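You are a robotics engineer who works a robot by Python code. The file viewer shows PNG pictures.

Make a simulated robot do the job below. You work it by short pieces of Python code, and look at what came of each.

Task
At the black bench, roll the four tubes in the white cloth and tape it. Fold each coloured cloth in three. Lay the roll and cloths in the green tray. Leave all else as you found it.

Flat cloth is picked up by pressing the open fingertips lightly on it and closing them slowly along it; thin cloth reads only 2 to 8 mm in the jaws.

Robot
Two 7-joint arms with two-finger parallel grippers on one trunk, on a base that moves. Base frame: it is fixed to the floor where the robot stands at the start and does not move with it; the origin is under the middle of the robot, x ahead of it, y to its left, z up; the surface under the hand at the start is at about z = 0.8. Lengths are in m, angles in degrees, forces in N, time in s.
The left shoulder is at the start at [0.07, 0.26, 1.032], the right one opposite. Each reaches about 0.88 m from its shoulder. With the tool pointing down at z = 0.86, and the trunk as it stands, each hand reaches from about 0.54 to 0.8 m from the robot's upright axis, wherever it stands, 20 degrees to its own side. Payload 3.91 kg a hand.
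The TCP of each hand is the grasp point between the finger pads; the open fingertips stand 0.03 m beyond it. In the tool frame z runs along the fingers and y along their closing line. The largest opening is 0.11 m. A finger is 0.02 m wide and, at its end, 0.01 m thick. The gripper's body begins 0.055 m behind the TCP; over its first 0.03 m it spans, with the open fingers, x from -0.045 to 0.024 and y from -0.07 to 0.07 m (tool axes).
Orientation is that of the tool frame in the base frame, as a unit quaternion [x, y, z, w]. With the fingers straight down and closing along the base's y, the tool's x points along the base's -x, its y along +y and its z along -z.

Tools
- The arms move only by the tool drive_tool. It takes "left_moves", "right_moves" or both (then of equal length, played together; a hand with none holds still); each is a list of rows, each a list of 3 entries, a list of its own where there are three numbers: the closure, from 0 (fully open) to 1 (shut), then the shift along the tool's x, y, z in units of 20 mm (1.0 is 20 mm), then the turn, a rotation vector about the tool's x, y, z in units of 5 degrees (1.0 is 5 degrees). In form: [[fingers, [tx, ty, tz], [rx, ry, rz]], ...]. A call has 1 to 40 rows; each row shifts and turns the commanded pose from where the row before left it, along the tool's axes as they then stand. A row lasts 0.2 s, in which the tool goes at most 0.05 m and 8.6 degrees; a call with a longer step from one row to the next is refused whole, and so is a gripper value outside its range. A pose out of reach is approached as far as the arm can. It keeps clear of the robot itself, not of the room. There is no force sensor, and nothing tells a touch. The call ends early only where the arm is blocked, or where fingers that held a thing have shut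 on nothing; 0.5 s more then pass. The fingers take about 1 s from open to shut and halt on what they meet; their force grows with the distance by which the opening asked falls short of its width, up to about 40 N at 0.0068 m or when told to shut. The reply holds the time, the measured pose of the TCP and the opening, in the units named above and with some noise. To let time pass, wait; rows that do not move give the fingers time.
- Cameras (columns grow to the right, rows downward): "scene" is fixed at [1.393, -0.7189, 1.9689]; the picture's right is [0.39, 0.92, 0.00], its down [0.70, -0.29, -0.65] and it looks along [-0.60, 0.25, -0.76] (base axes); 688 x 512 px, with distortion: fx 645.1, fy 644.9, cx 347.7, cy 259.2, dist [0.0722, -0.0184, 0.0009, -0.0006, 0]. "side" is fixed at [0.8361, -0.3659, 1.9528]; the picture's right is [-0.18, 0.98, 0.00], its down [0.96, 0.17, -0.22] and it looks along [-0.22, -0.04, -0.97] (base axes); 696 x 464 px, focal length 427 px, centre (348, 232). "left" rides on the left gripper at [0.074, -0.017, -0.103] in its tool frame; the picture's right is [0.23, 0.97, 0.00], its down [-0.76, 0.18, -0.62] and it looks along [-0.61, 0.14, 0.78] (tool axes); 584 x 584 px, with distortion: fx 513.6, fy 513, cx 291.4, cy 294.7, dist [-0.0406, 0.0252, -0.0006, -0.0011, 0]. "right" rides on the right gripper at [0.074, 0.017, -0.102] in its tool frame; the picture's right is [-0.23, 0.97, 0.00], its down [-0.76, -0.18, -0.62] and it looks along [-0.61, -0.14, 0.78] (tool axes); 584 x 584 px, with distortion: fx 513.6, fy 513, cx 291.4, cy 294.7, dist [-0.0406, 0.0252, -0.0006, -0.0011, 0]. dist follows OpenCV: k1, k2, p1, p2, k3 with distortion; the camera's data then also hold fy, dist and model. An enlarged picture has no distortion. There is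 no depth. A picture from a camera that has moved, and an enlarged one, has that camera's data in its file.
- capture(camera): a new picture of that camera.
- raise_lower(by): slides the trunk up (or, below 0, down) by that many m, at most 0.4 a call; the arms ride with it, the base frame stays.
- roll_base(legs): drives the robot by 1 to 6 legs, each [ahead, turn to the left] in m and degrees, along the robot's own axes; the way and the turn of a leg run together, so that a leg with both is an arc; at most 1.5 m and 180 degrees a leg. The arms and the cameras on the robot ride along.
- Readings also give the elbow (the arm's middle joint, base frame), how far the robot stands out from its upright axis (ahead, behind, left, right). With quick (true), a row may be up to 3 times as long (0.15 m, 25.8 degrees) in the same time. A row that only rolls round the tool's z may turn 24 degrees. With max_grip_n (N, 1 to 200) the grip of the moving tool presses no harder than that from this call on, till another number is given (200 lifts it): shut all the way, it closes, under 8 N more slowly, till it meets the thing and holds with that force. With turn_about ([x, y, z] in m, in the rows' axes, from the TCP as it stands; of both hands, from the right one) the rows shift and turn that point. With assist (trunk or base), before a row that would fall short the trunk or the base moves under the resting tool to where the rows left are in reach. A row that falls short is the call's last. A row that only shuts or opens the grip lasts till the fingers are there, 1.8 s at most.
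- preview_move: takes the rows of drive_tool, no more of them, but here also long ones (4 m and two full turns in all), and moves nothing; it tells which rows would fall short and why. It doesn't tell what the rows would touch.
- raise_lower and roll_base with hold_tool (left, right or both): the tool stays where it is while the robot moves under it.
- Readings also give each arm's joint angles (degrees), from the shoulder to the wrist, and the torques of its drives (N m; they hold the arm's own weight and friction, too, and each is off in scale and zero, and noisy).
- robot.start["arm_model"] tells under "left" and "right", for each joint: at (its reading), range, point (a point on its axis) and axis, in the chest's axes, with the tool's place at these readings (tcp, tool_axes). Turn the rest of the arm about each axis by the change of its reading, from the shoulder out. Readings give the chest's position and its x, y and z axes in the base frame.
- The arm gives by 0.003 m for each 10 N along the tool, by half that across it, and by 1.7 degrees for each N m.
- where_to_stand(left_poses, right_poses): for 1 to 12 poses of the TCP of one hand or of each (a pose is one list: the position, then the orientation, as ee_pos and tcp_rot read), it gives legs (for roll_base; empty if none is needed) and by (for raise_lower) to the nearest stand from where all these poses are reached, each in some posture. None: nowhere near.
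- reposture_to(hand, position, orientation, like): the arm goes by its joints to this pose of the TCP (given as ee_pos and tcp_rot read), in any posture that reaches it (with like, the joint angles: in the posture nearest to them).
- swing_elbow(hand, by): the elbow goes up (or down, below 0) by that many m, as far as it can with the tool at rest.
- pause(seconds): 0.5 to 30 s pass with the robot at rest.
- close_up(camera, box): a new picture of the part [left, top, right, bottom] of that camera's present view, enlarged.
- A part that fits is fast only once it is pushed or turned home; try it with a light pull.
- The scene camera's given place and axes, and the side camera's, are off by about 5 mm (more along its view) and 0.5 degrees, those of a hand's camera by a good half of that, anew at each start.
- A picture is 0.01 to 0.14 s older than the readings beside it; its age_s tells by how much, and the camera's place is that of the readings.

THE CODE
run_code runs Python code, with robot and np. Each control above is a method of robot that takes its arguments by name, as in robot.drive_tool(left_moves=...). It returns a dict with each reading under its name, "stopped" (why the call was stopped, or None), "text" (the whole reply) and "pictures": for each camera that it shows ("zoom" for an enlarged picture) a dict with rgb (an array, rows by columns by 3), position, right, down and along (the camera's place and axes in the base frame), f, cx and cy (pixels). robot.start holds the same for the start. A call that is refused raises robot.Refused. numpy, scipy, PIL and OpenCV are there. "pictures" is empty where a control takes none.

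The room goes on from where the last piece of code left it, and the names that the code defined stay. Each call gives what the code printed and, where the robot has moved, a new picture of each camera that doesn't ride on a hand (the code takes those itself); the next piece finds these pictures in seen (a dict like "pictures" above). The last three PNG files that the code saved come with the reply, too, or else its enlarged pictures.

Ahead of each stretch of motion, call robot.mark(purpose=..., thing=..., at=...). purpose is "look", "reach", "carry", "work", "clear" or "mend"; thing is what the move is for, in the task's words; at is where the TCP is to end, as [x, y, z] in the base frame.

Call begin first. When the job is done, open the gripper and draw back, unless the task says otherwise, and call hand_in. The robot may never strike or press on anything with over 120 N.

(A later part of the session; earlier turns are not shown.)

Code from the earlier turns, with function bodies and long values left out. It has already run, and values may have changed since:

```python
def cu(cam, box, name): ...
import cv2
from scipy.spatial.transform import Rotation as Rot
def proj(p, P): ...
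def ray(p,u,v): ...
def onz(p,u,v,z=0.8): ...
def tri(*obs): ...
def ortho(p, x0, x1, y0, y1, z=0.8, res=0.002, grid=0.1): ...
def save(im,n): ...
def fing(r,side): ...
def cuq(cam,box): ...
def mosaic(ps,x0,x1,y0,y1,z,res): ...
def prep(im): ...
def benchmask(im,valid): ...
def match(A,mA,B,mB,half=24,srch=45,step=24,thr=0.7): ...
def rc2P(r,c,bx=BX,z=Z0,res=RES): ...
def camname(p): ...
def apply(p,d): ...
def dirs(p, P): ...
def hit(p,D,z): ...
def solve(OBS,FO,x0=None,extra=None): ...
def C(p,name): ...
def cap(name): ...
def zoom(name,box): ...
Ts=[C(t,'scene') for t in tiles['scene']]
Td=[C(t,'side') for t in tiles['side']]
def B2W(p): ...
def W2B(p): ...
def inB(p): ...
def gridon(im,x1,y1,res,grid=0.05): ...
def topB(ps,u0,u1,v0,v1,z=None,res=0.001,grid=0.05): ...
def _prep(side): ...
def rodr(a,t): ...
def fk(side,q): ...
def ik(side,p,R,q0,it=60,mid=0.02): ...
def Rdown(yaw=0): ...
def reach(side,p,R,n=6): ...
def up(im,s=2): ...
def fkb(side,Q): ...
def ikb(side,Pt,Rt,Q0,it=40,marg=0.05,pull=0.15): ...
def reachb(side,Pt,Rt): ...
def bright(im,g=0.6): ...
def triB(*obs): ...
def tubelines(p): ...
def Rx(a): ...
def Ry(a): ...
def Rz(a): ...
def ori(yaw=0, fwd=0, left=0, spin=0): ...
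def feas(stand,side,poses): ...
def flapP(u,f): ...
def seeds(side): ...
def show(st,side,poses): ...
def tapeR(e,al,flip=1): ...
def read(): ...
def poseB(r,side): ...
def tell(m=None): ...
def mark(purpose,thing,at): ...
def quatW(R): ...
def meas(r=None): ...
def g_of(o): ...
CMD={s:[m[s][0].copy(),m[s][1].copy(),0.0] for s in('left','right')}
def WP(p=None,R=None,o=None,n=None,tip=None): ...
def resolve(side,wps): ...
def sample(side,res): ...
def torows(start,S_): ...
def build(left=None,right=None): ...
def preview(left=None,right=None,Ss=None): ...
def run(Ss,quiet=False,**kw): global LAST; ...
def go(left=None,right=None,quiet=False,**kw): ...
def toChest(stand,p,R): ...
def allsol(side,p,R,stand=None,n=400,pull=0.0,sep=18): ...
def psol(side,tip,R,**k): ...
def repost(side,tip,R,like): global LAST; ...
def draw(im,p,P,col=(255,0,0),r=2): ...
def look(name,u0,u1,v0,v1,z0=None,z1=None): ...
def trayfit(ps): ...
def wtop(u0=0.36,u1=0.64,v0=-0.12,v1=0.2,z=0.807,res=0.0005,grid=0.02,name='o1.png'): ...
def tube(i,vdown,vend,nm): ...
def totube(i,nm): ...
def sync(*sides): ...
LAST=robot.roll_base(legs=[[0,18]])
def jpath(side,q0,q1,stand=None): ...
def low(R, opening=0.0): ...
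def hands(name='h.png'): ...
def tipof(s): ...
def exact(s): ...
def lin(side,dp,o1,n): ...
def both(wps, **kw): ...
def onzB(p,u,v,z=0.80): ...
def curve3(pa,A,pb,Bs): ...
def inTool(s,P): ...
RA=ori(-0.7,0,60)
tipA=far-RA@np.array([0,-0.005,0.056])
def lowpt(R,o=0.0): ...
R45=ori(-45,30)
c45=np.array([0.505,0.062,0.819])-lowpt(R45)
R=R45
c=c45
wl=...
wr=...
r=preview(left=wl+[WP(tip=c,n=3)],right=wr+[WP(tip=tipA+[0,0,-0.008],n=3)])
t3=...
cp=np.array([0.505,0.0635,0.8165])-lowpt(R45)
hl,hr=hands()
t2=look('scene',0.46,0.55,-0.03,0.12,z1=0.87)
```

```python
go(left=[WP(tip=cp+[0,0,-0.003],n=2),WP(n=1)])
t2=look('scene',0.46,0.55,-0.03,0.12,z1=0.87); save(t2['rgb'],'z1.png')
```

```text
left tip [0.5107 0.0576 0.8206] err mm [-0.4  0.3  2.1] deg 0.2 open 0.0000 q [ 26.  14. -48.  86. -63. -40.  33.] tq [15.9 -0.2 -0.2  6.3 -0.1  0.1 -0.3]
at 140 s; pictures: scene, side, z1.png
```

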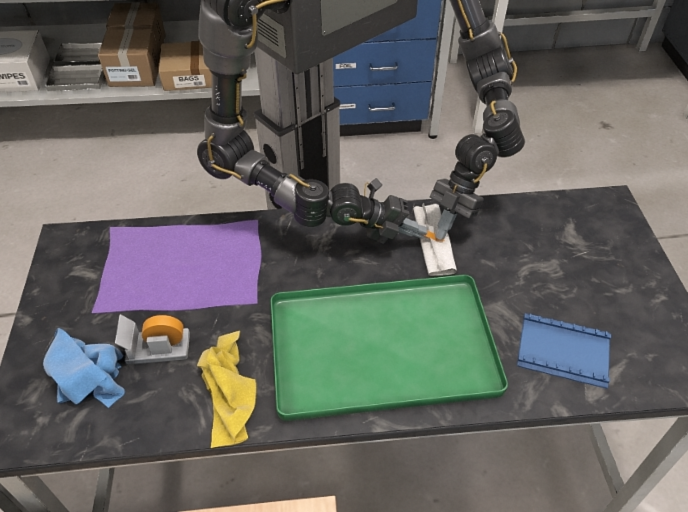

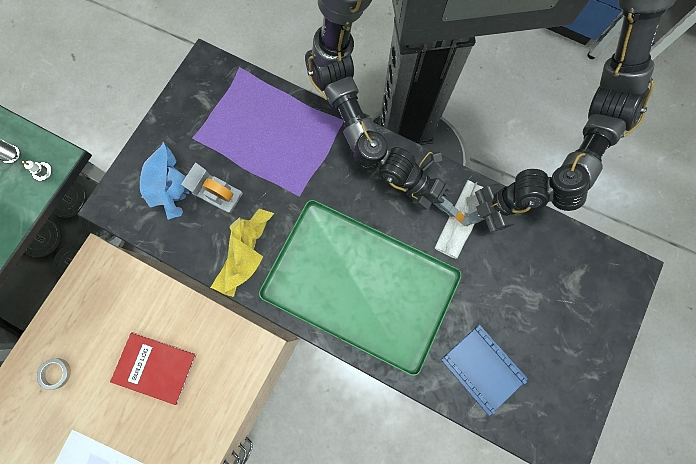

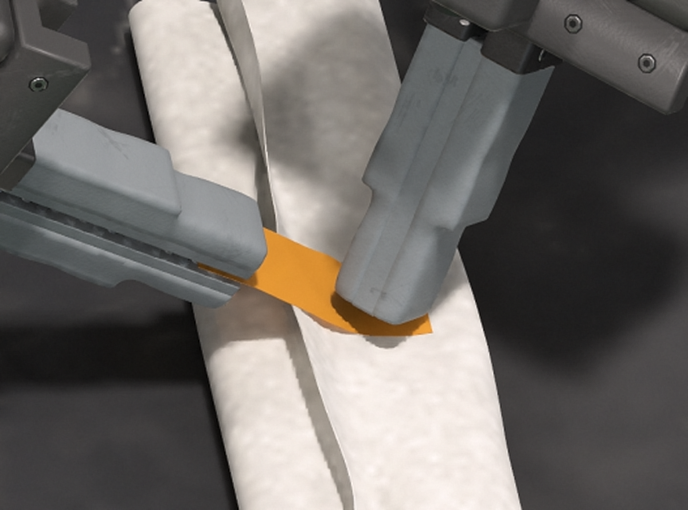

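```python
RQ=ori(-0.7,0,48); cq=np.array([0.505,0.025,0.8135])-lowpt(RQ)
t0=tipof('right')
w1=[WP(o=0.012,n=2),WP(tip=t0-0.02*RA[:,2],n=3),WP(tip=(0.5045,0.004,0.862),R=ori(-0.7,0,54),o=0.0,n=3)]
w2=[WP(tip=cq+[0,-0.004,0.022],R=RQ,n=3),WP(tip=cq,n=4)]
r=preview(right=w1+w2)
mark('work','the tape',[0.505,0.0,0.87])
go(right=w1)
t2=look('scene',0.46,0.55,-0.03,0.12,z1=0.87); save(t2['rgb'],'z1.png')
hl,hr=hands()
```

```text
preview 15 rows: every row is in reach
right tip [0.5057 0.0041 0.8614] err mm [ 1.1  0.2 -0.5] deg 0.2 open 0.0000 q [-11.  12. -18. 108. -39. -34. 100.] tq [ 3.8  1.7  1.3  6.8  0.3  0.9 -0. ]
at 142 s; pictures: scene, side, z1.png, h.png
```

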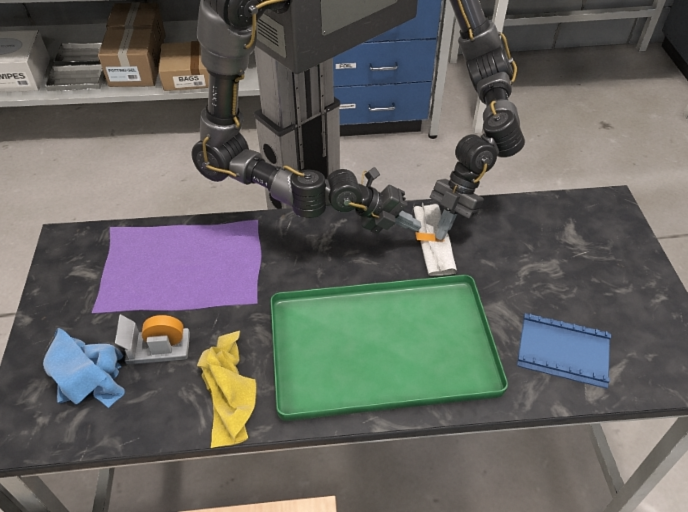

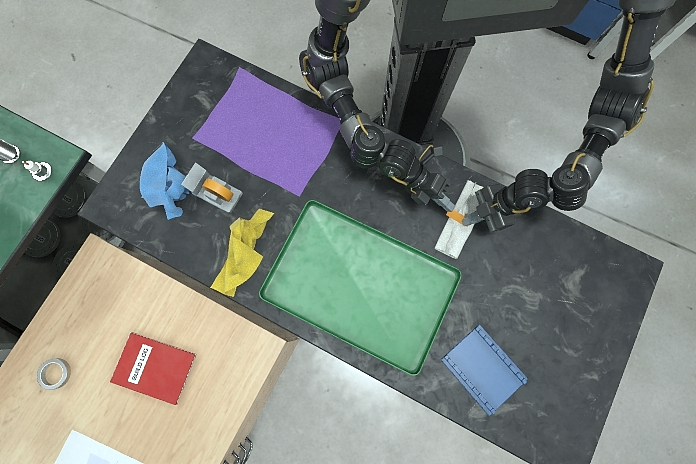

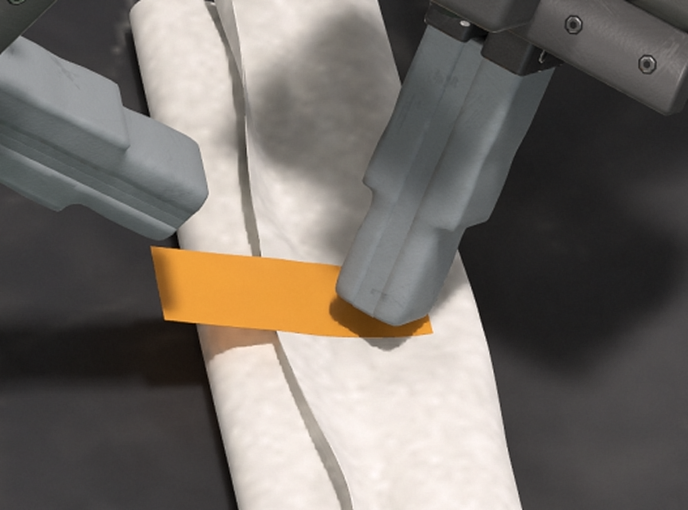

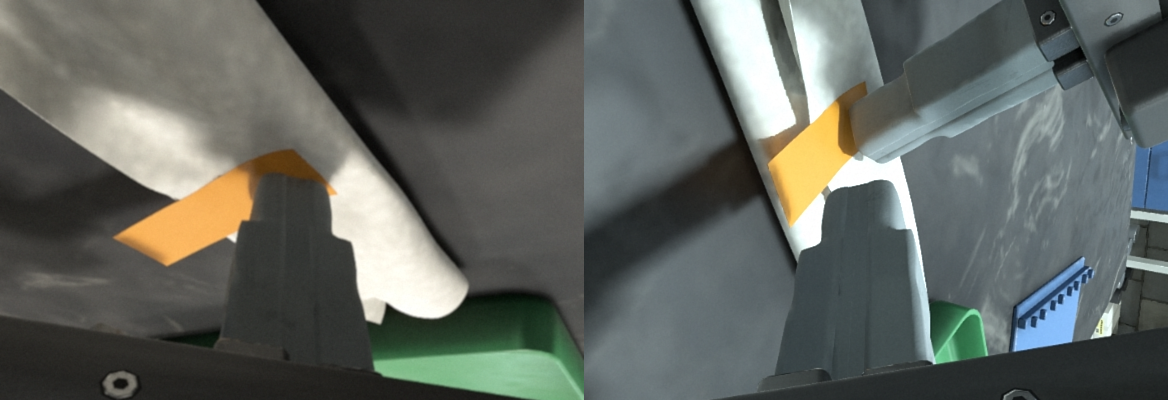

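```python
cq=np.array([0.505,0.0235,0.8128])-lowpt(RQ)
mark('work','the tape',cq-0.03*RQ[:,2])
go(right=[WP(tip=cq+[0,-0.004,0.02],R=RQ,n=3),WP(tip=cq,n=4),WP(n=2)])
t2=look('scene',0.46,0.55,-0.03,0.12,z1=0.87); save(t2['rgb'],'z1.png')
hl,hr=hands()
```

```text
right tip [0.5054 0.0306 0.8212] err mm [0.3 0.3 0.9] deg 0.2 open 0.0000 q [ -7.   8. -21.  99. -35. -39.  95.] tq [ 4.1  0.2  0.7  6.2  0.1  0.5 -0. ]
at 144 s; pictures: scene, side, z1.png, h.png
```

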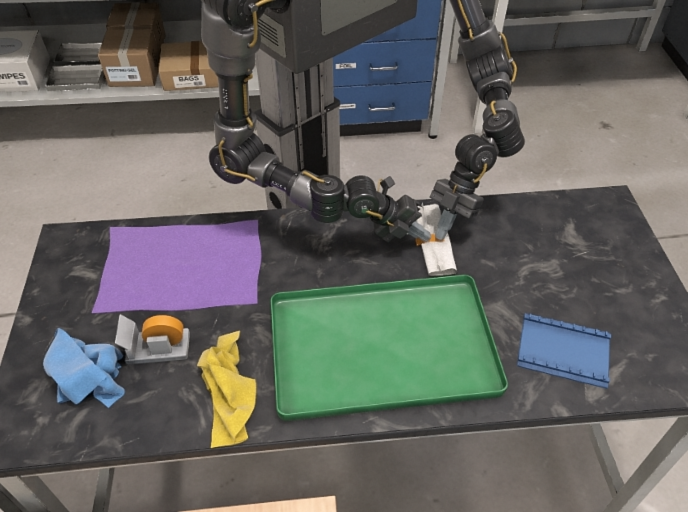

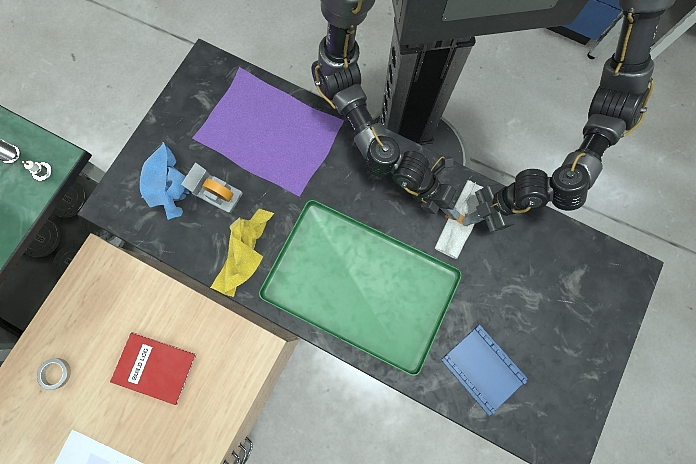

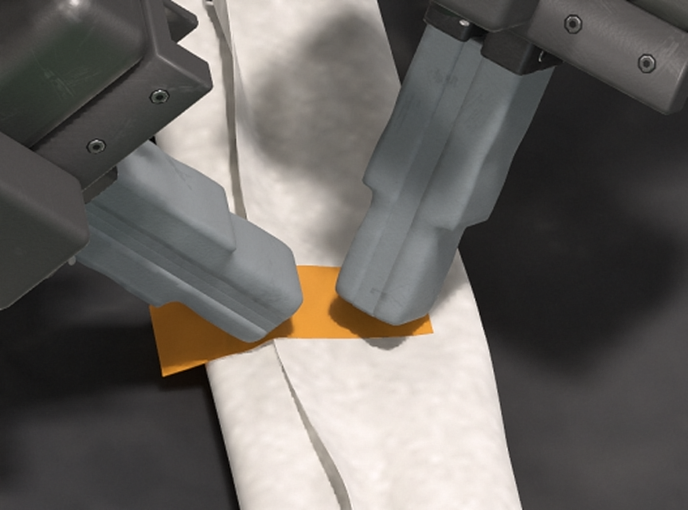

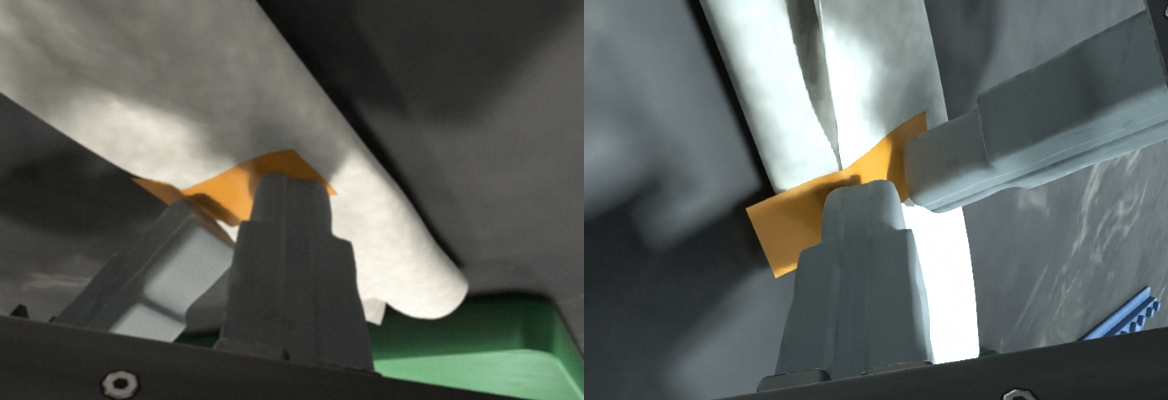

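```python
zt=RQ[:,2]; sh=np.array([0.505,0.0225,0.8072])-0.0085*zt
mark('work','the tape',sh-0.03*zt)
go(right=[WP(tip=cq+[0,0,-0.001],n=1),WP(n=1),WP(tip=cq+[0,-0.006,0.005],n=2),WP(tip=sh-0.006*zt+[0,0,0.002],n=3),WP(tip=sh+0.0012*zt,n=3),WP(n=2)])
t2=look('scene',0.46,0.55,-0.03,0.12,z1=0.87); save(t2['rgb'],'z1.png')
hl,hr=hands()
```

```text
right tip [0.5052 0.0174 0.8121] err mm [0.2 0.4 0. ] deg 0.1 open 0.0000 q [ -8.   9. -20.  99. -35. -37.  94.] tq [ 4.3  0.   0.3  7.7  0.2  0.7 -0. ]
at 147 s; pictures: scene, side, z1.png, h.png
```

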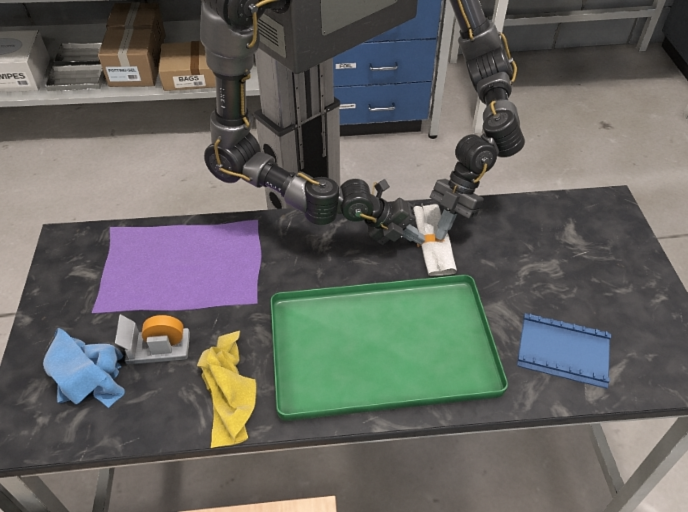

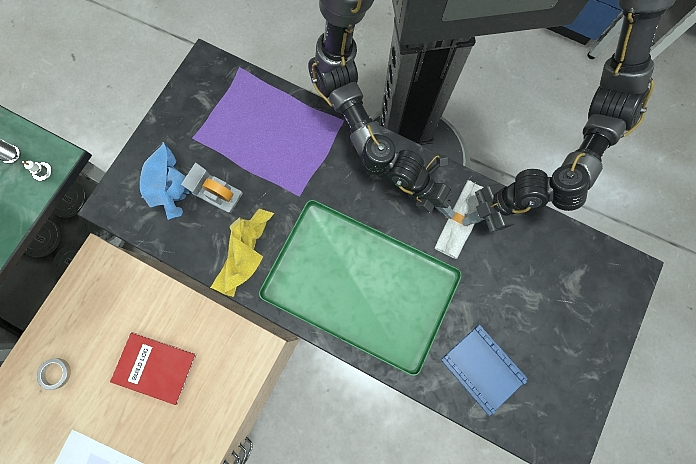

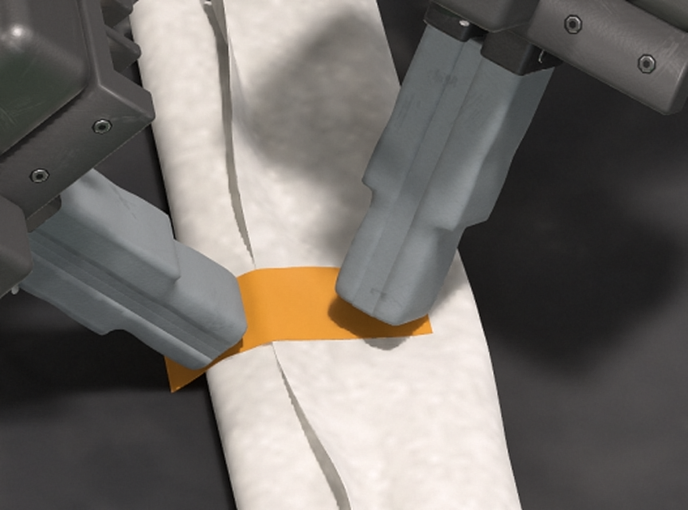

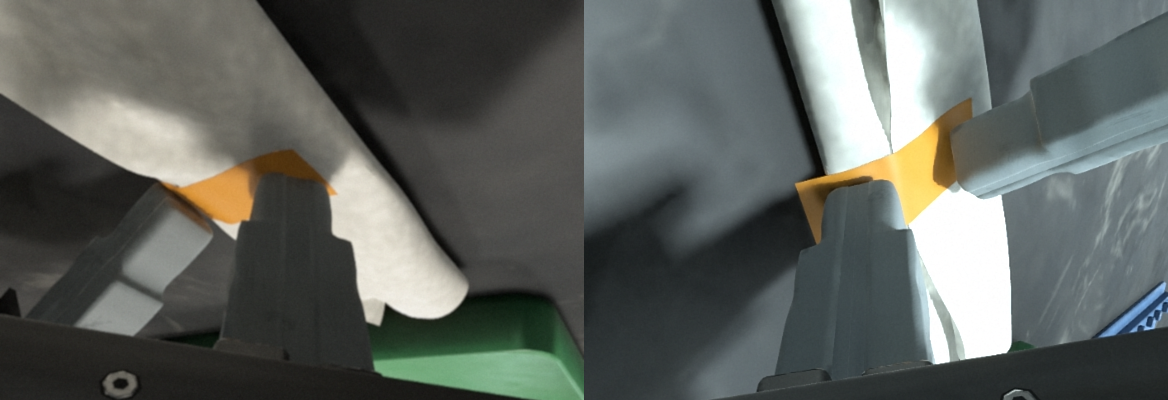

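```python
t0=tipof('right')
go(right=[WP(tip=t0+[0,0.0065,-0.0003],n=3),WP(n=1)])
t2=look('scene',0.46,0.55,-0.03,0.12,z1=0.87); save(t2['rgb'],'z1.png')
hl,hr=hands(); print(meas()['left'][0]-CMD['left'][0])
```

```text
right tip [0.5053 0.0222 0.8124] err mm [ 0.3 -1.4  0.6] deg 0.1 open 0.0000 q [ -8.   8. -21.  98. -34. -38.  94.] tq [ 5.9 -0.3  0.9  6.   0.3  1.  -0.1]
[-0.0002  0.0003  0.002 ]
at 148 s; pictures: scene, side, z1.png, h.png
```

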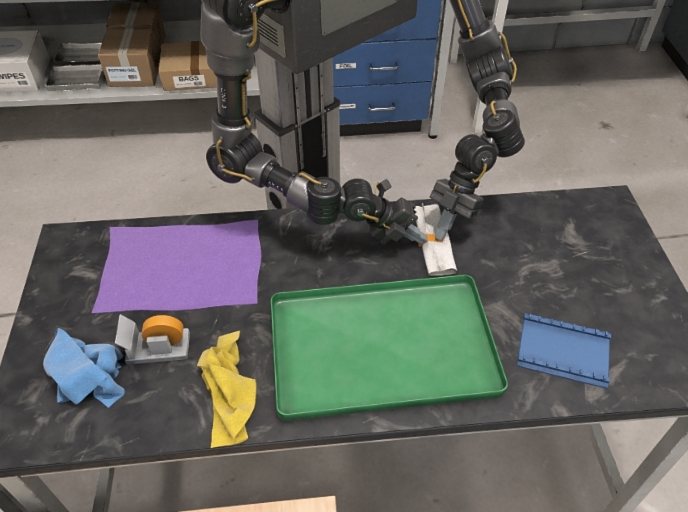

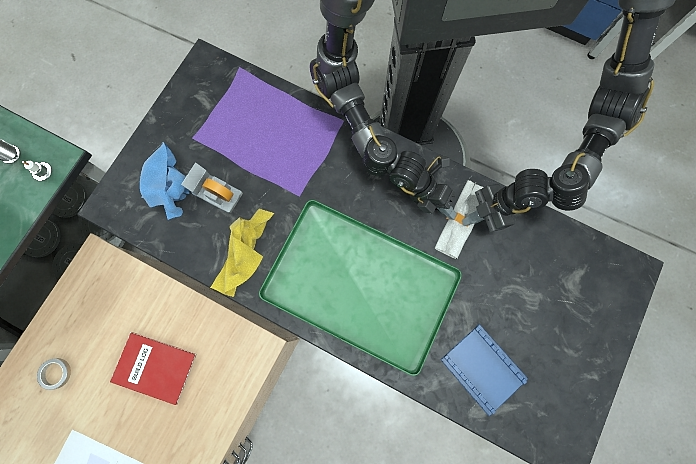

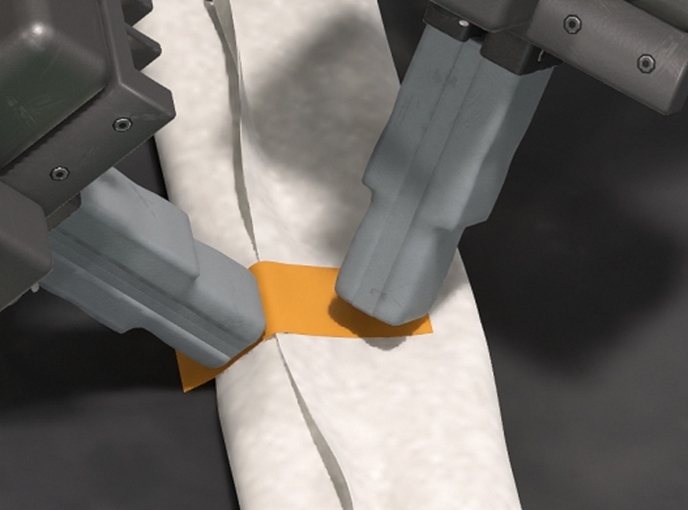

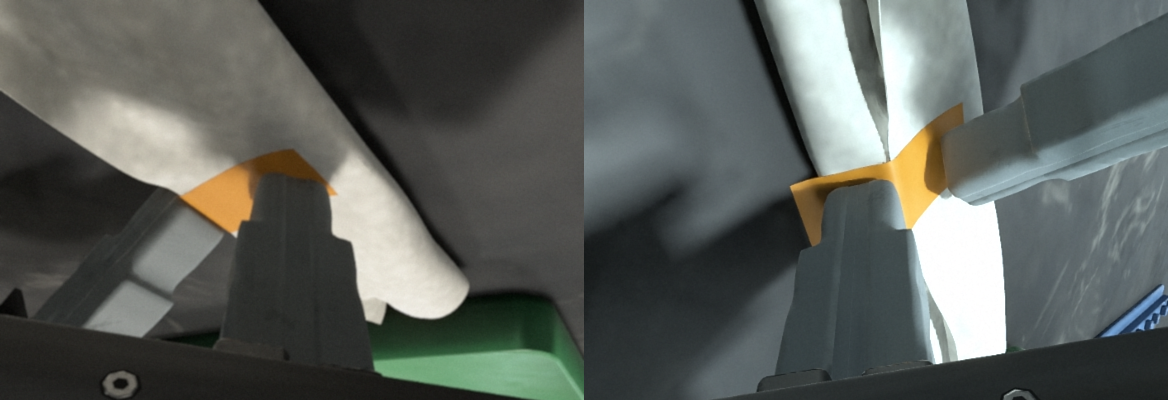

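```python
t0=tipof('right')
mark('clear','the tape',t0-0.055*zt+[0,0,0.005])
go(right=[WP(tip=t0-0.025*zt+[0,0,0.005],n=4)])
t2=look('scene',0.46,0.55,-0.02,0.10,z1=0.84); save(t2['rgb'],'z1.png')
hl,hr=hands()
```

```text
right tip [0.5054 0.0049 0.8331] err mm [ 0.6 -0.1 -0.4] deg 0.1 open 0.0000 q [-10.  10. -19. 104. -38. -40.  98.] tq [4.  1.1 1.1 6.  0.2 0.8 0. ]
at 149 s; pictures: scene, side, z1.png, h.png
```

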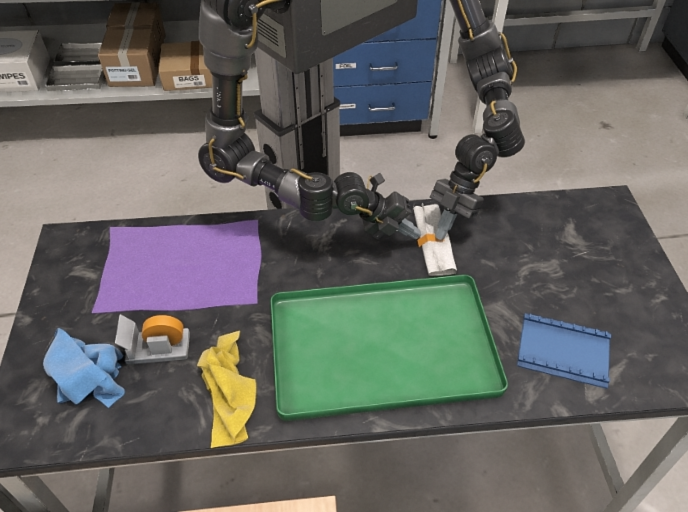

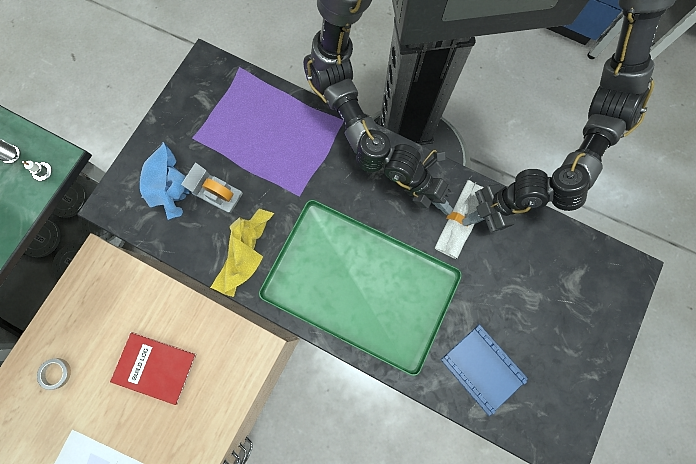

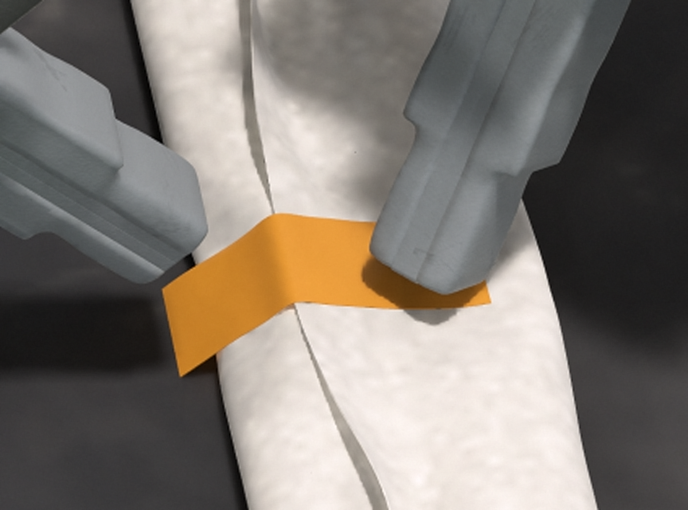

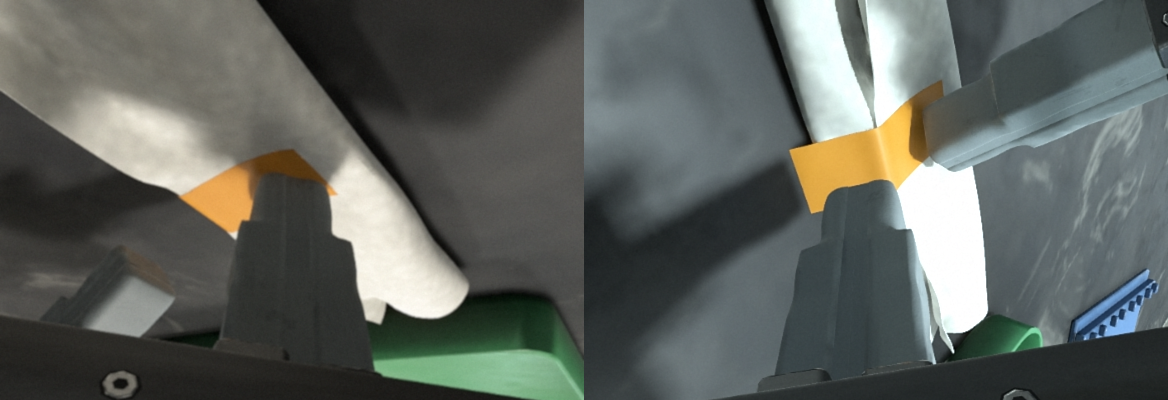

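```python
print('tape end',triB((t2,163,290),(hr,789-584,150)),triB((t2,181,377),(hr,811-584,213)),'ridge',triB((t2,278,213),(hr,877-584,128)))
c2=np.array([0.505,0.047,0.8138])-lowpt(R45)
mark('work','the tape',c2-0.03*R45[:,2])
t0=tipof('right')
wl=[WP(tip=cp+[0,-0.002,0.010],n=2),WP(tip=c2+[0,0,0.010],n=2),WP(tip=c2,n=3),WP(n=2)]
wr=[WP(tip=t0+[0,-0.015,0.015],n=2),WP(tip=t0+[0,-0.03,0.03],n=2),WP(n=3),WP(n=2)]
if 'every row' in preview(left=wl,right=wr)['text']:
    go(left=wl,right=wr)
    t1=look('scene',0.46,0.55,-0.02,0.10,z1=0.84); save(t1['rgb'],'z2.png')
    mark('clear','the tape',c2+[-0.03,0.04,0.07])
    go(left=[WP(tip=c2+[-0.002,0.003,0.015],n=2),WP(tip=c2+[-0.02,0.035,0.045],n=3)])
t2=look('scene',0.46,0.55,-0.02,0.10,z1=0.84); save(t2['rgb'],'z1.png')
hl,hr=hands()
```

```text
tape end (array([0.4917, 0.0099, 0.7977]), [0.0002, 0.0002]) (array([0.5158, 0.0094, 0.7979]), [0.0002, 0.0002]) ridge (array([0.4919, 0.0313, 0.8185]), [0.0, 0.0])
preview 9 rows: every row is in reach
left tip [0.5109 0.0414 0.8204] err mm [-0.1  0.5  1.6] deg 0.2 open 0.0000 q [ 25.  13. -49.  86. -62. -42.  33.] tq [15.8 -1.4 -0.1  6.6 -0.   0.1 -0.3]
right tip [ 0.505  -0.0246  0.8632] err mm [ 0.3  0.4 -0.3] deg 0.1 open 0.0000 q [-12.  14. -17. 113. -44. -41. 106.] tq [ 3.2  1.9  0.9  6.3  0.4  0.7 -0. ]
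left tip [0.4899 0.0769 0.864 ] err mm [-1.1  1.1  0.2] deg 0.2 open 0.0000 q [ 28.  19. -47.  96. -72. -39.  45.] tq [18.9 -0.6  1.1  7.3  0.2  0.5 -0.3]
at 152 s; pictures: scene, side, z2.png, z1.png, h.png
```

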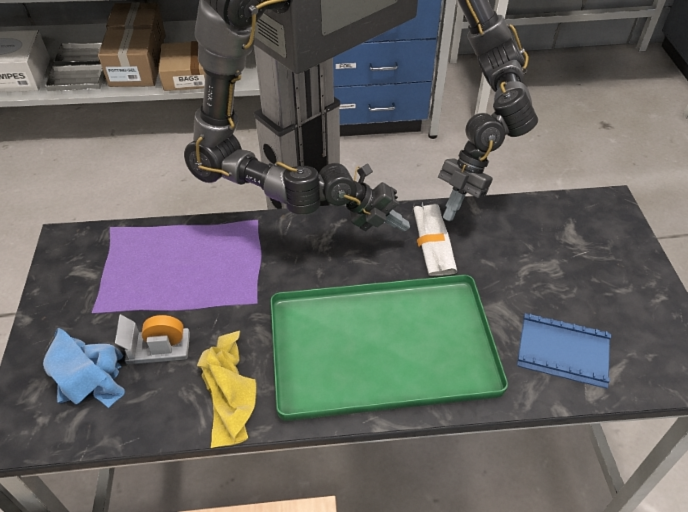

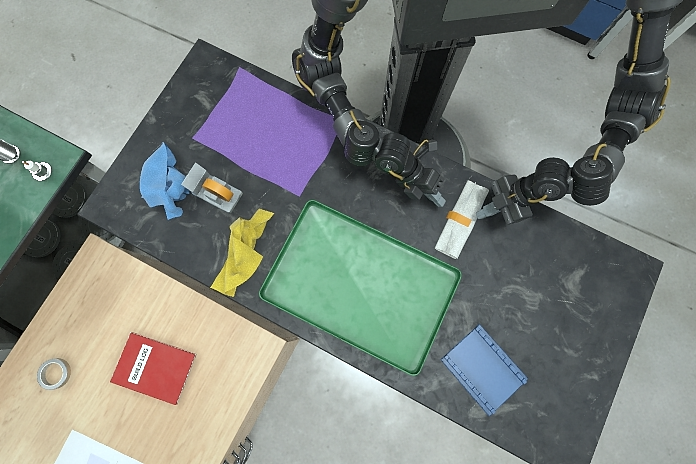

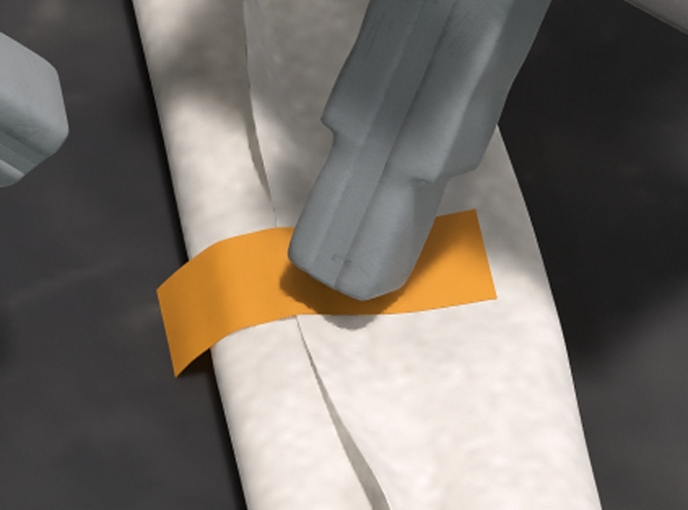

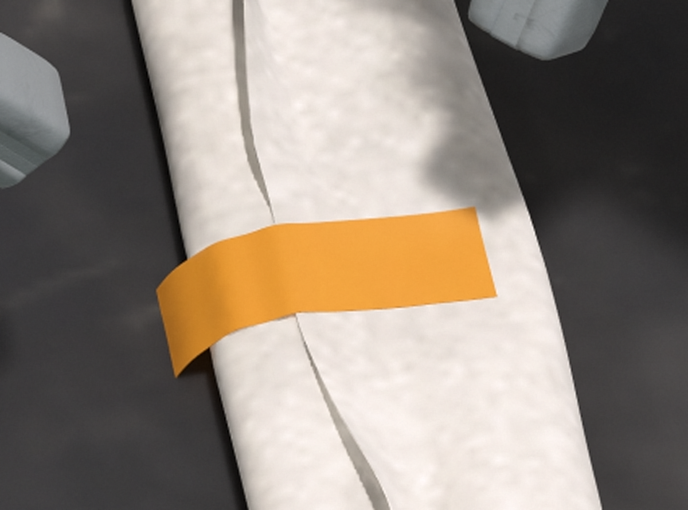

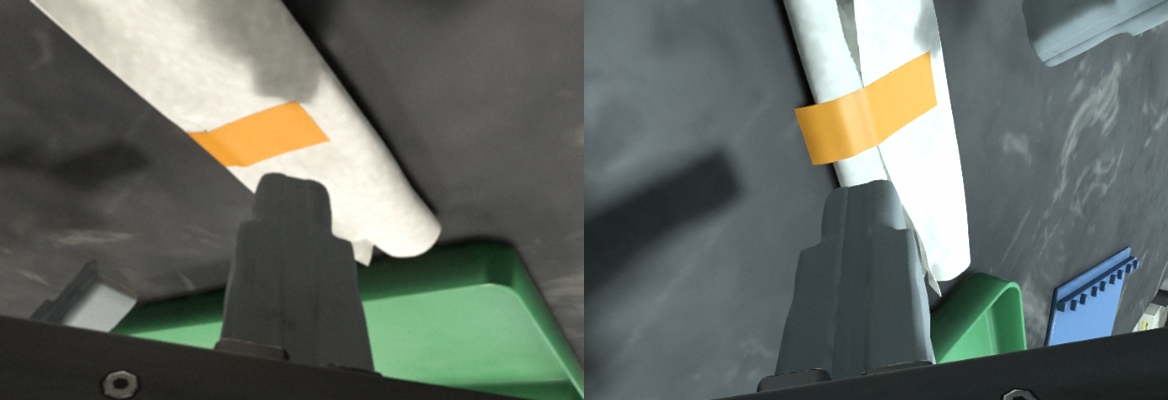

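```python
def tp(tip,R): return (np.array(tip)-0.03*R[:,2],R)
def foldposes(u,f,vr,vl):
    return [tp((u,vr+0.018,0.803),ori(0,f,0)),tp((u,vr+0.12,0.89),ori(0,f,-5)),tp((u,vr+0.21,0.815),ori(0,f,-15)),tp((u,vl-0.018,0.803),ori(0,f,0)),tp((u,vl-0.12,0.89),ori(0,f,5)),tp((u,vl-0.21,0.82),ori(0,f,15))]
res=[]
for ub,vb in ((0.163,-0.191),(0.17,-0.27),(0.15,-0.33),(0.10,-0.33),(0.12,-0.42)):
  for ph in (-25,-40,-55,-70):
    for zc in (1.33,1.38,1.425):
      st=(ub,vb,ph,zc)
      a=max(((feas(st,'left',foldposes(0.635,f,-0.743,-0.383))[0].min(),f) for f in (10,25)))
      b=max(((feas(st,'right',foldposes(0.402,f,-0.743,-0.383))[0].min(),f) for f in (15,30)))
      res.append((min(a[0],b[0]),st,a,b))
for r_ in sorted(res,key=lambda t:-t[0])[:14]: print(round(r_[0]),r_[1],np.round(r_[2]),np.round(r_[3]))
print([ (round(r_[0]),r_[1]) for r_ in res if r_[1][1]==-0.191 and r_[0]>0])
```

```text
17 (0.15, -0.33, -55, 1.425) [17. 10.] [22. 30.]
16 (0.1, -0.33, -55, 1.425) [17. 10.] [16. 30.]
16 (0.17, -0.27, -70, 1.425) [16. 10.] [18. 30.]
16 (0.15, -0.33, -70, 1.425) [16. 10.] [17. 30.]
15 (0.15, -0.33, -55, 1.38) [15. 10.] [22. 30.]
14 (0.17, -0.27, -55, 1.38) [14. 10.] [15. 15.]
14 (0.17, -0.27, -55, 1.33) [15. 10.] [14. 30.]
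14 (0.1, -0.33, -55, 1.33) [14. 10.] [14. 30.]
14 (0.12, -0.42, -40, 1.425) [17. 25.] [14. 30.]
13 (0.15, -0.33, -55, 1.33) [13. 10.] [18. 30.]
12 (0.15, -0.33, -70, 1.38) [12. 10.] [14. 30.]
12 (0.1, -0.33, -55, 1.38) [12. 10.] [17. 30.]
10 (0.1, -0.33, -70, 1.38) [14. 10.] [10. 30.]
10 (0.12, -0.42, -55, 1.38) [14. 10.] [10. 30.]
[(4, (0.163, -0.191, -70, 1.38))]
at 152 s; pictures: none, as the robot has not moved
```

```python
ys=look('scene',0.72,0.99,-0.52,-0.38); yd=look('side',0.72,0.99,-0.52,-0.38)
bs=look('scene',0.68,0.89,-0.84,-0.64); bd=look('side',0.68,0.89,-0.84,-0.64)
def sharpen(im,s=1.6):
    im=up(im,s); g=cv2.GaussianBlur(im,(0,0),6); return np.clip(im.astype(float)*1.8-g*0.8,0,255).astype(np.uint8)
def ticks(im,s,step=50):
    im=np.ascontiguousarray(im)
    for x in range(0,int(im.shape[1]/s),step): cv2.line(im,(int(x*s),0),(int(x*s),8),(255,255,255),1); cv2.putText(im,str(x),(int(x*s)+2,20),0,0.4,(255,255,255),1)
    for y in range(0,int(im.shape[0]/s),step): cv2.line(im,(0,int(y*s)),(8,int(y*s)),(255,255,255),1); cv2.putText(im,str(y),(10,int(y*s)+4),0,0.4,(255,255,255),1)
    return im
save(sharpen(yd['rgb'],2),'z1.png'); save(sharpen(bd['rgb'],2),'z2.png'); save(sharpen(ys['rgb'],2),'z3.png')
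```

```text
at 152 s; pictures: z1.png, z2.png, z3.png
```

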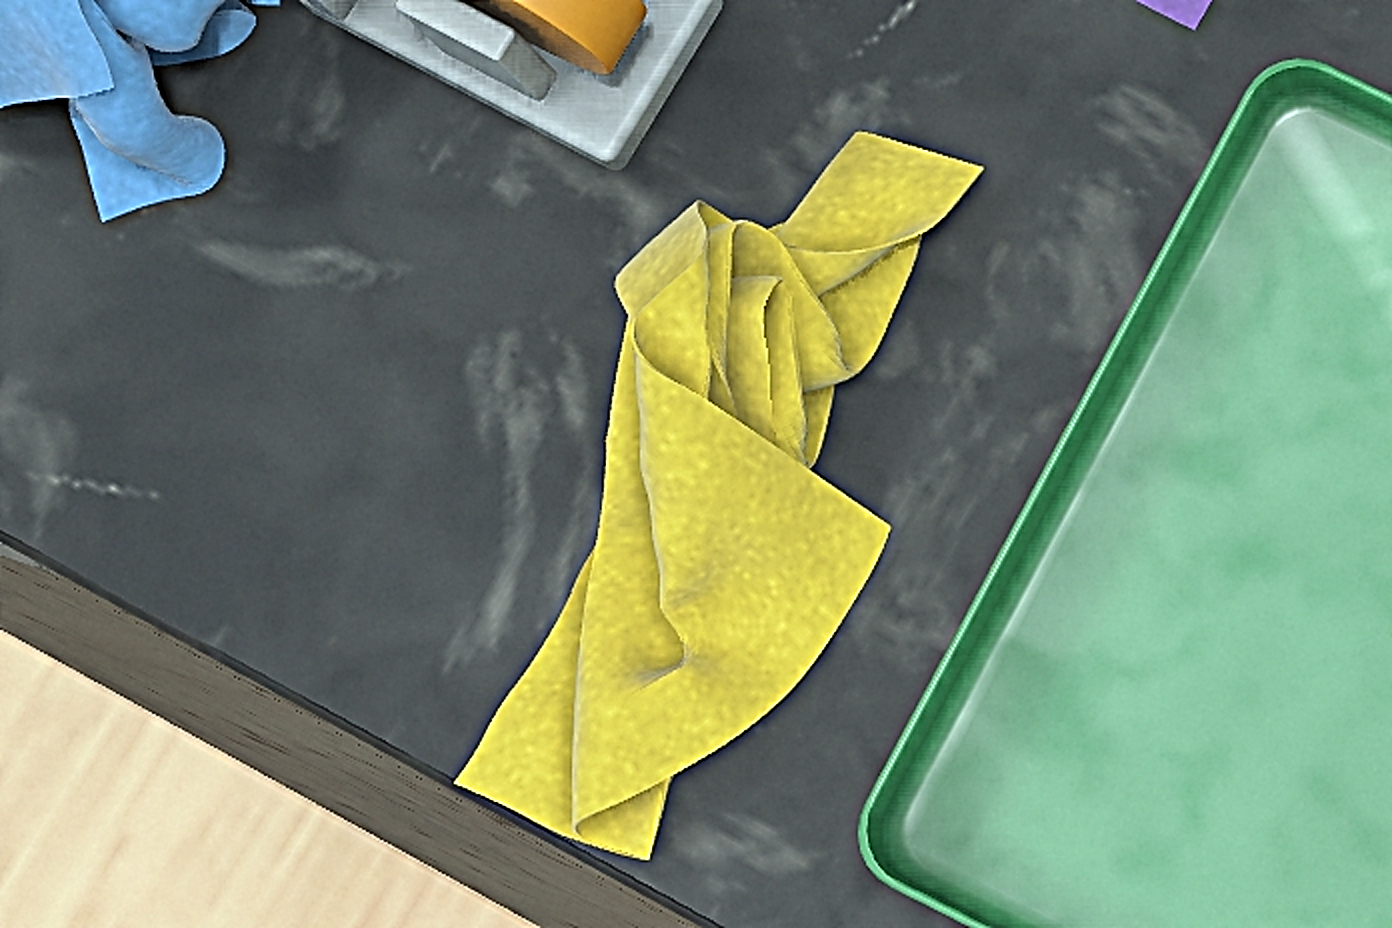

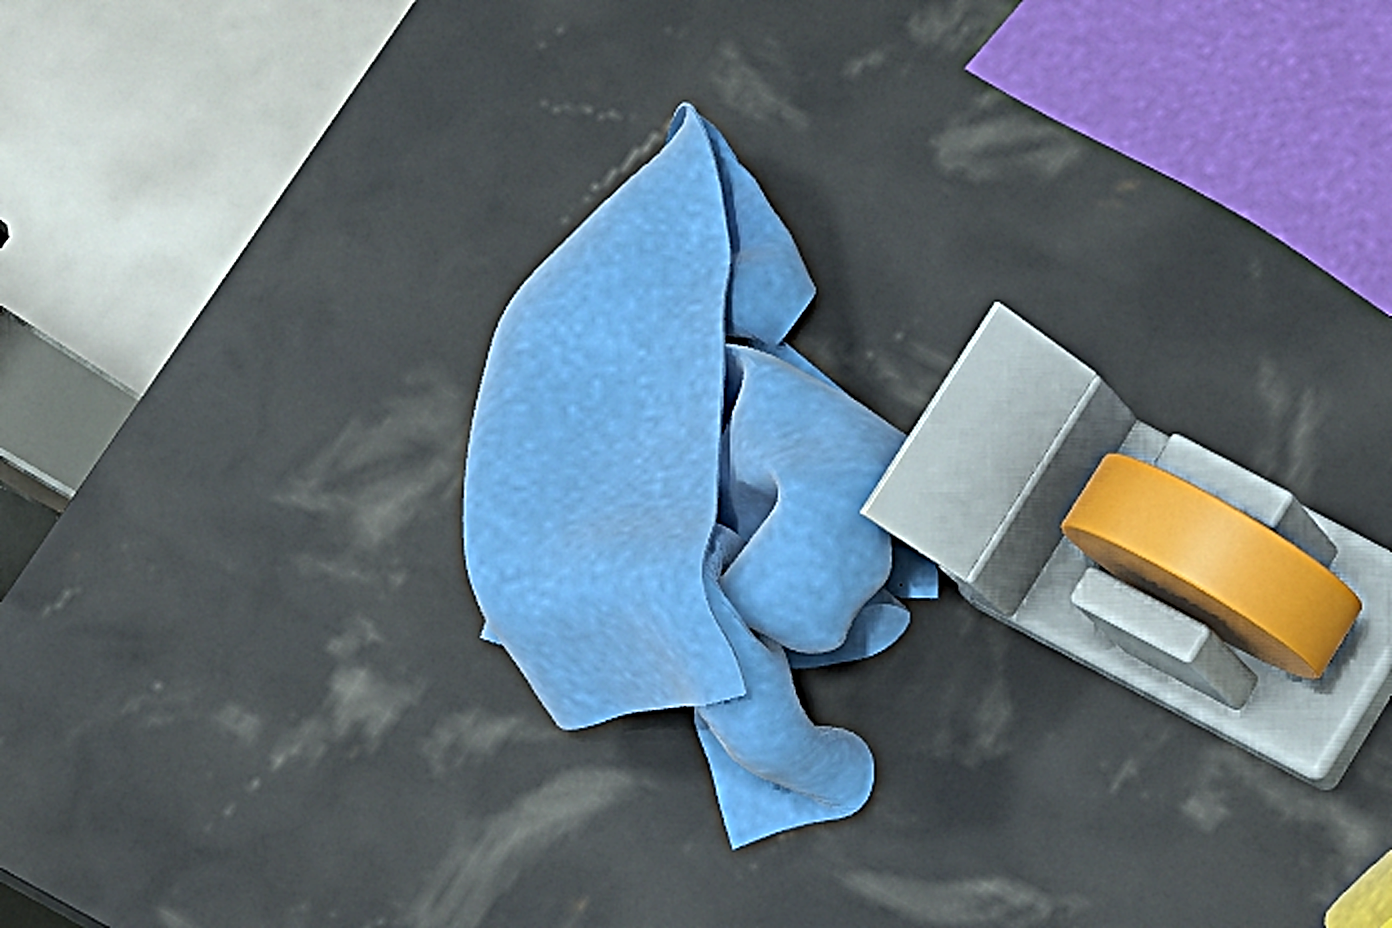

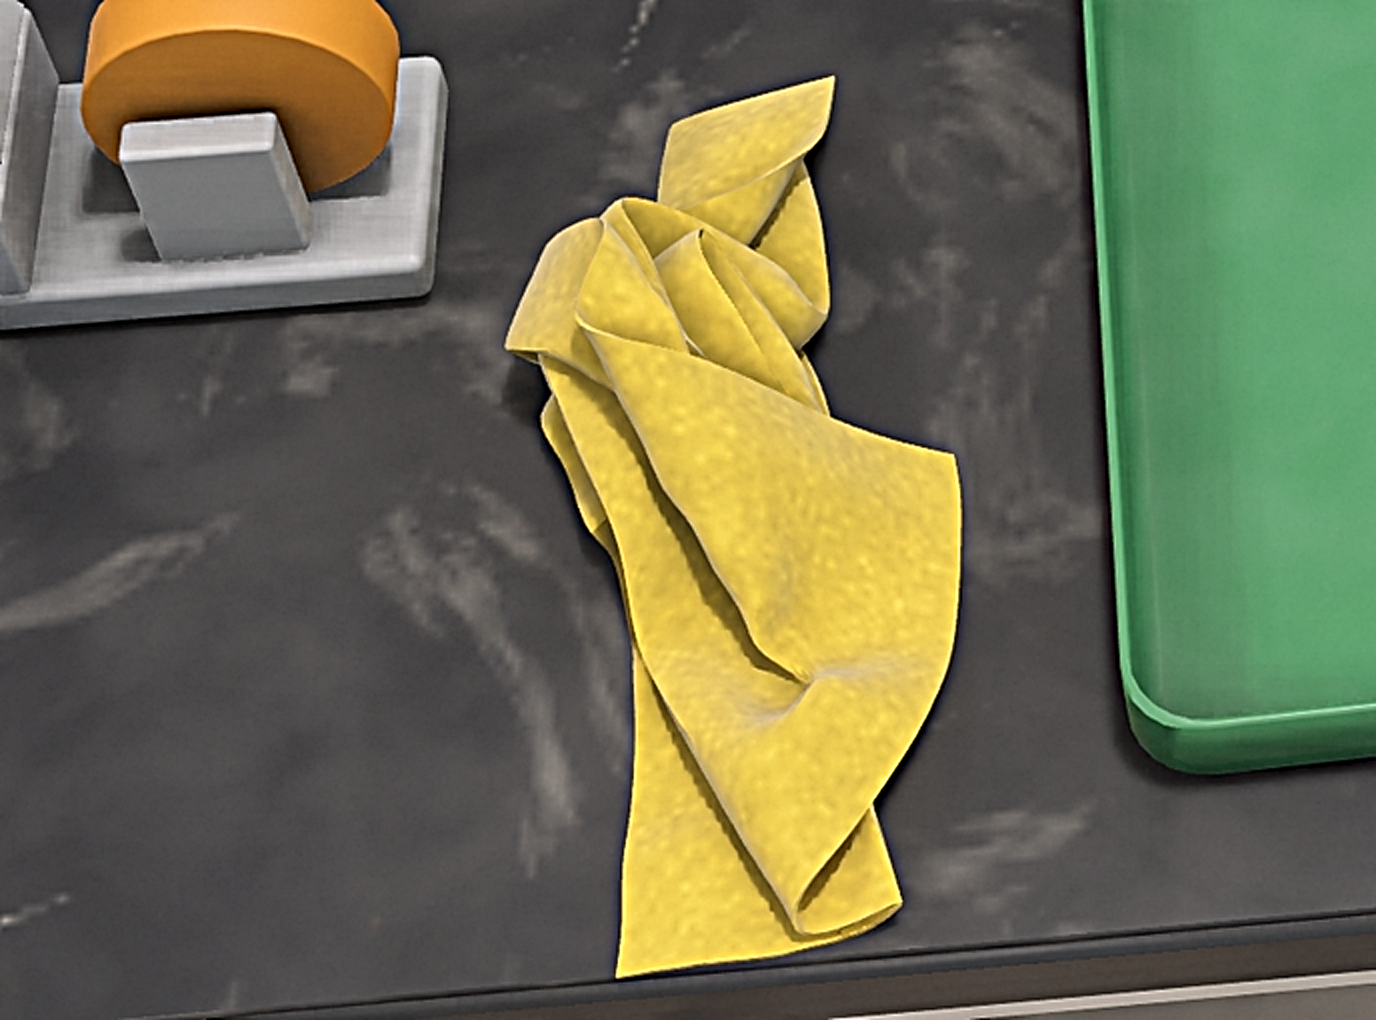

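```python
def drive(legs,hold=None):
    global LAST
    kw={'hold_tool':hold} if hold else {}
    LAST=robot.roll_base(legs=[[float(a),float(b)] for a,b in legs],**kw)
    if LAST['stopped'] or 'cut short' in LAST['text']: print('BASE:',LAST['stopped'],LAST['text'][-200:])
    sync('left','right')
def trunk(by,hold=None):
    global LAST
    kw={'hold_tool':hold} if hold else {}
    LAST=robot.raise_lower(by=float(by),**kw)
    if LAST['stopped'] or 'short' in LAST['text']: print('TRUNK:',LAST['stopped'],LAST['text'][-200:])
    sync('left','right')
st=(0.15,-0.40,-55,1.425)
P_=lambda u,f:[tp((u,-0.725,0.803),ori(0,f,0))]+foldposes(u,f,-0.82,-0.46)
print(feas(st,'left',P_(0.635,12))[0].round(),feas(st,'right',P_(0.402,25))[0].round())
mark('reach','the purple cloth',[0.41,-0.73,0.93])
trunk(0.043)
drive([[-0.131,0],[0,-90.7],[0.162,0]])
m=tell()
```

```text
[33. 24. 21. 46. 32. 16. 20.] [29. 28. 27. 28. 22. 23. 25.]
left tcp [ 0.4291 -0.7181  0.933 ] tip [ 0.4185 -0.7286  0.907 ] z [-0.35 -0.35 -0.87] y [ 0.71 -0.71  0.  ] open 0.0000 q [ 28.  18. -47.  96. -72. -39.  45.]
right tcp [ 0.2951 -0.7435  0.9263] tip [ 0.3174 -0.7438  0.9062] z [ 0.74 -0.01 -0.67] y [ 0.67 -0.01  0.74] open 0.0000 q [-12.  15. -17. 113. -44. -41. 106.]
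stand [  0.151  -0.4   -54.329   1.425] t 160.2
at 160 s; pictures: scene, side
```

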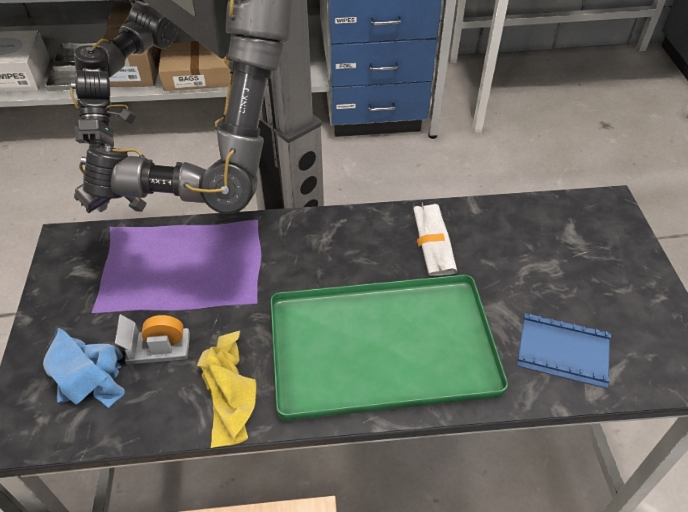

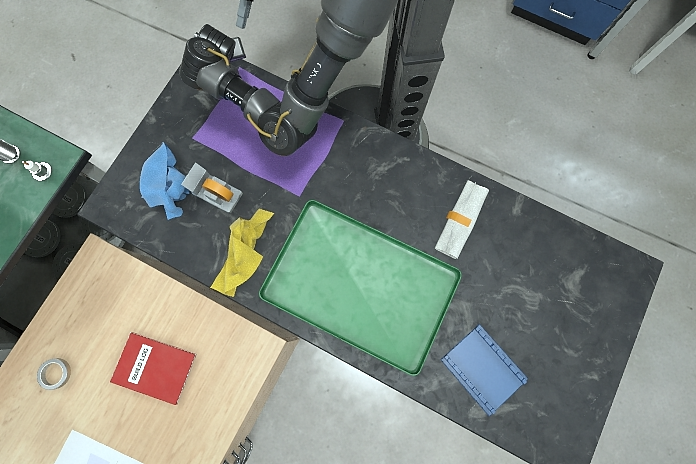

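```python
im=topB(Td+Ts,0.36,0.67,-0.77,-0.36,z=0.7995,res=0.0005,grid=0.02); save(im,'o1.png')
def oL(t=0): return ori(0,10,t,180)
def oR(t=0): return ori(0,24,t)
def cz(R,o=0.0): return 0.7988-lowpt(R,o)[2]
def cu_(R): return -lowpt(R)[0]
uF,uN=0.627+cu_(oL()),0.391+cu_(oR()); print(uF,uN,cz(oL()),cz(oR()))
wl=[WP(tip=(0.59,-0.73,0.87),R=oL(-3),o=0.042,n=9),WP(tip=(uF,-0.7285,0.825),R=oL(),n=3),WP(tip=(uF,-0.7285,cz(oL())),n=3)]
wr=[WP(tip=(0.375,-0.735,0.865),R=oR(0),o=0.042,n=9),WP(tip=(uN,-0.726,0.827),R=oR(),n=3),WP(tip=(uN,-0.726,cz(oR())),n=3)]
seq=[(-0.71,0.803,0),(-0.79,0.815,0),(-0.72,0.88,-5),(-0.61,0.815,-18),(-0.58,0.85,-10),(-0.478,0.803,0),(-0.56,0.88,5),(-0.67,0.82,18)]
r=preview(left=wl+[WP(tip=(uF,v,z),R=oL(t),n=3) for v,z,t in seq],right=wr+[WP(tip=(uN,v,z),R=oR(t),n=3) for v,z,t in seq])
```

```text
0.6368480775301221 0.400135454576426 0.8005364817766693 0.802867366430758
preview 55 rows: every row is in reach
at 160 s; pictures: scene, side, o1.png
```

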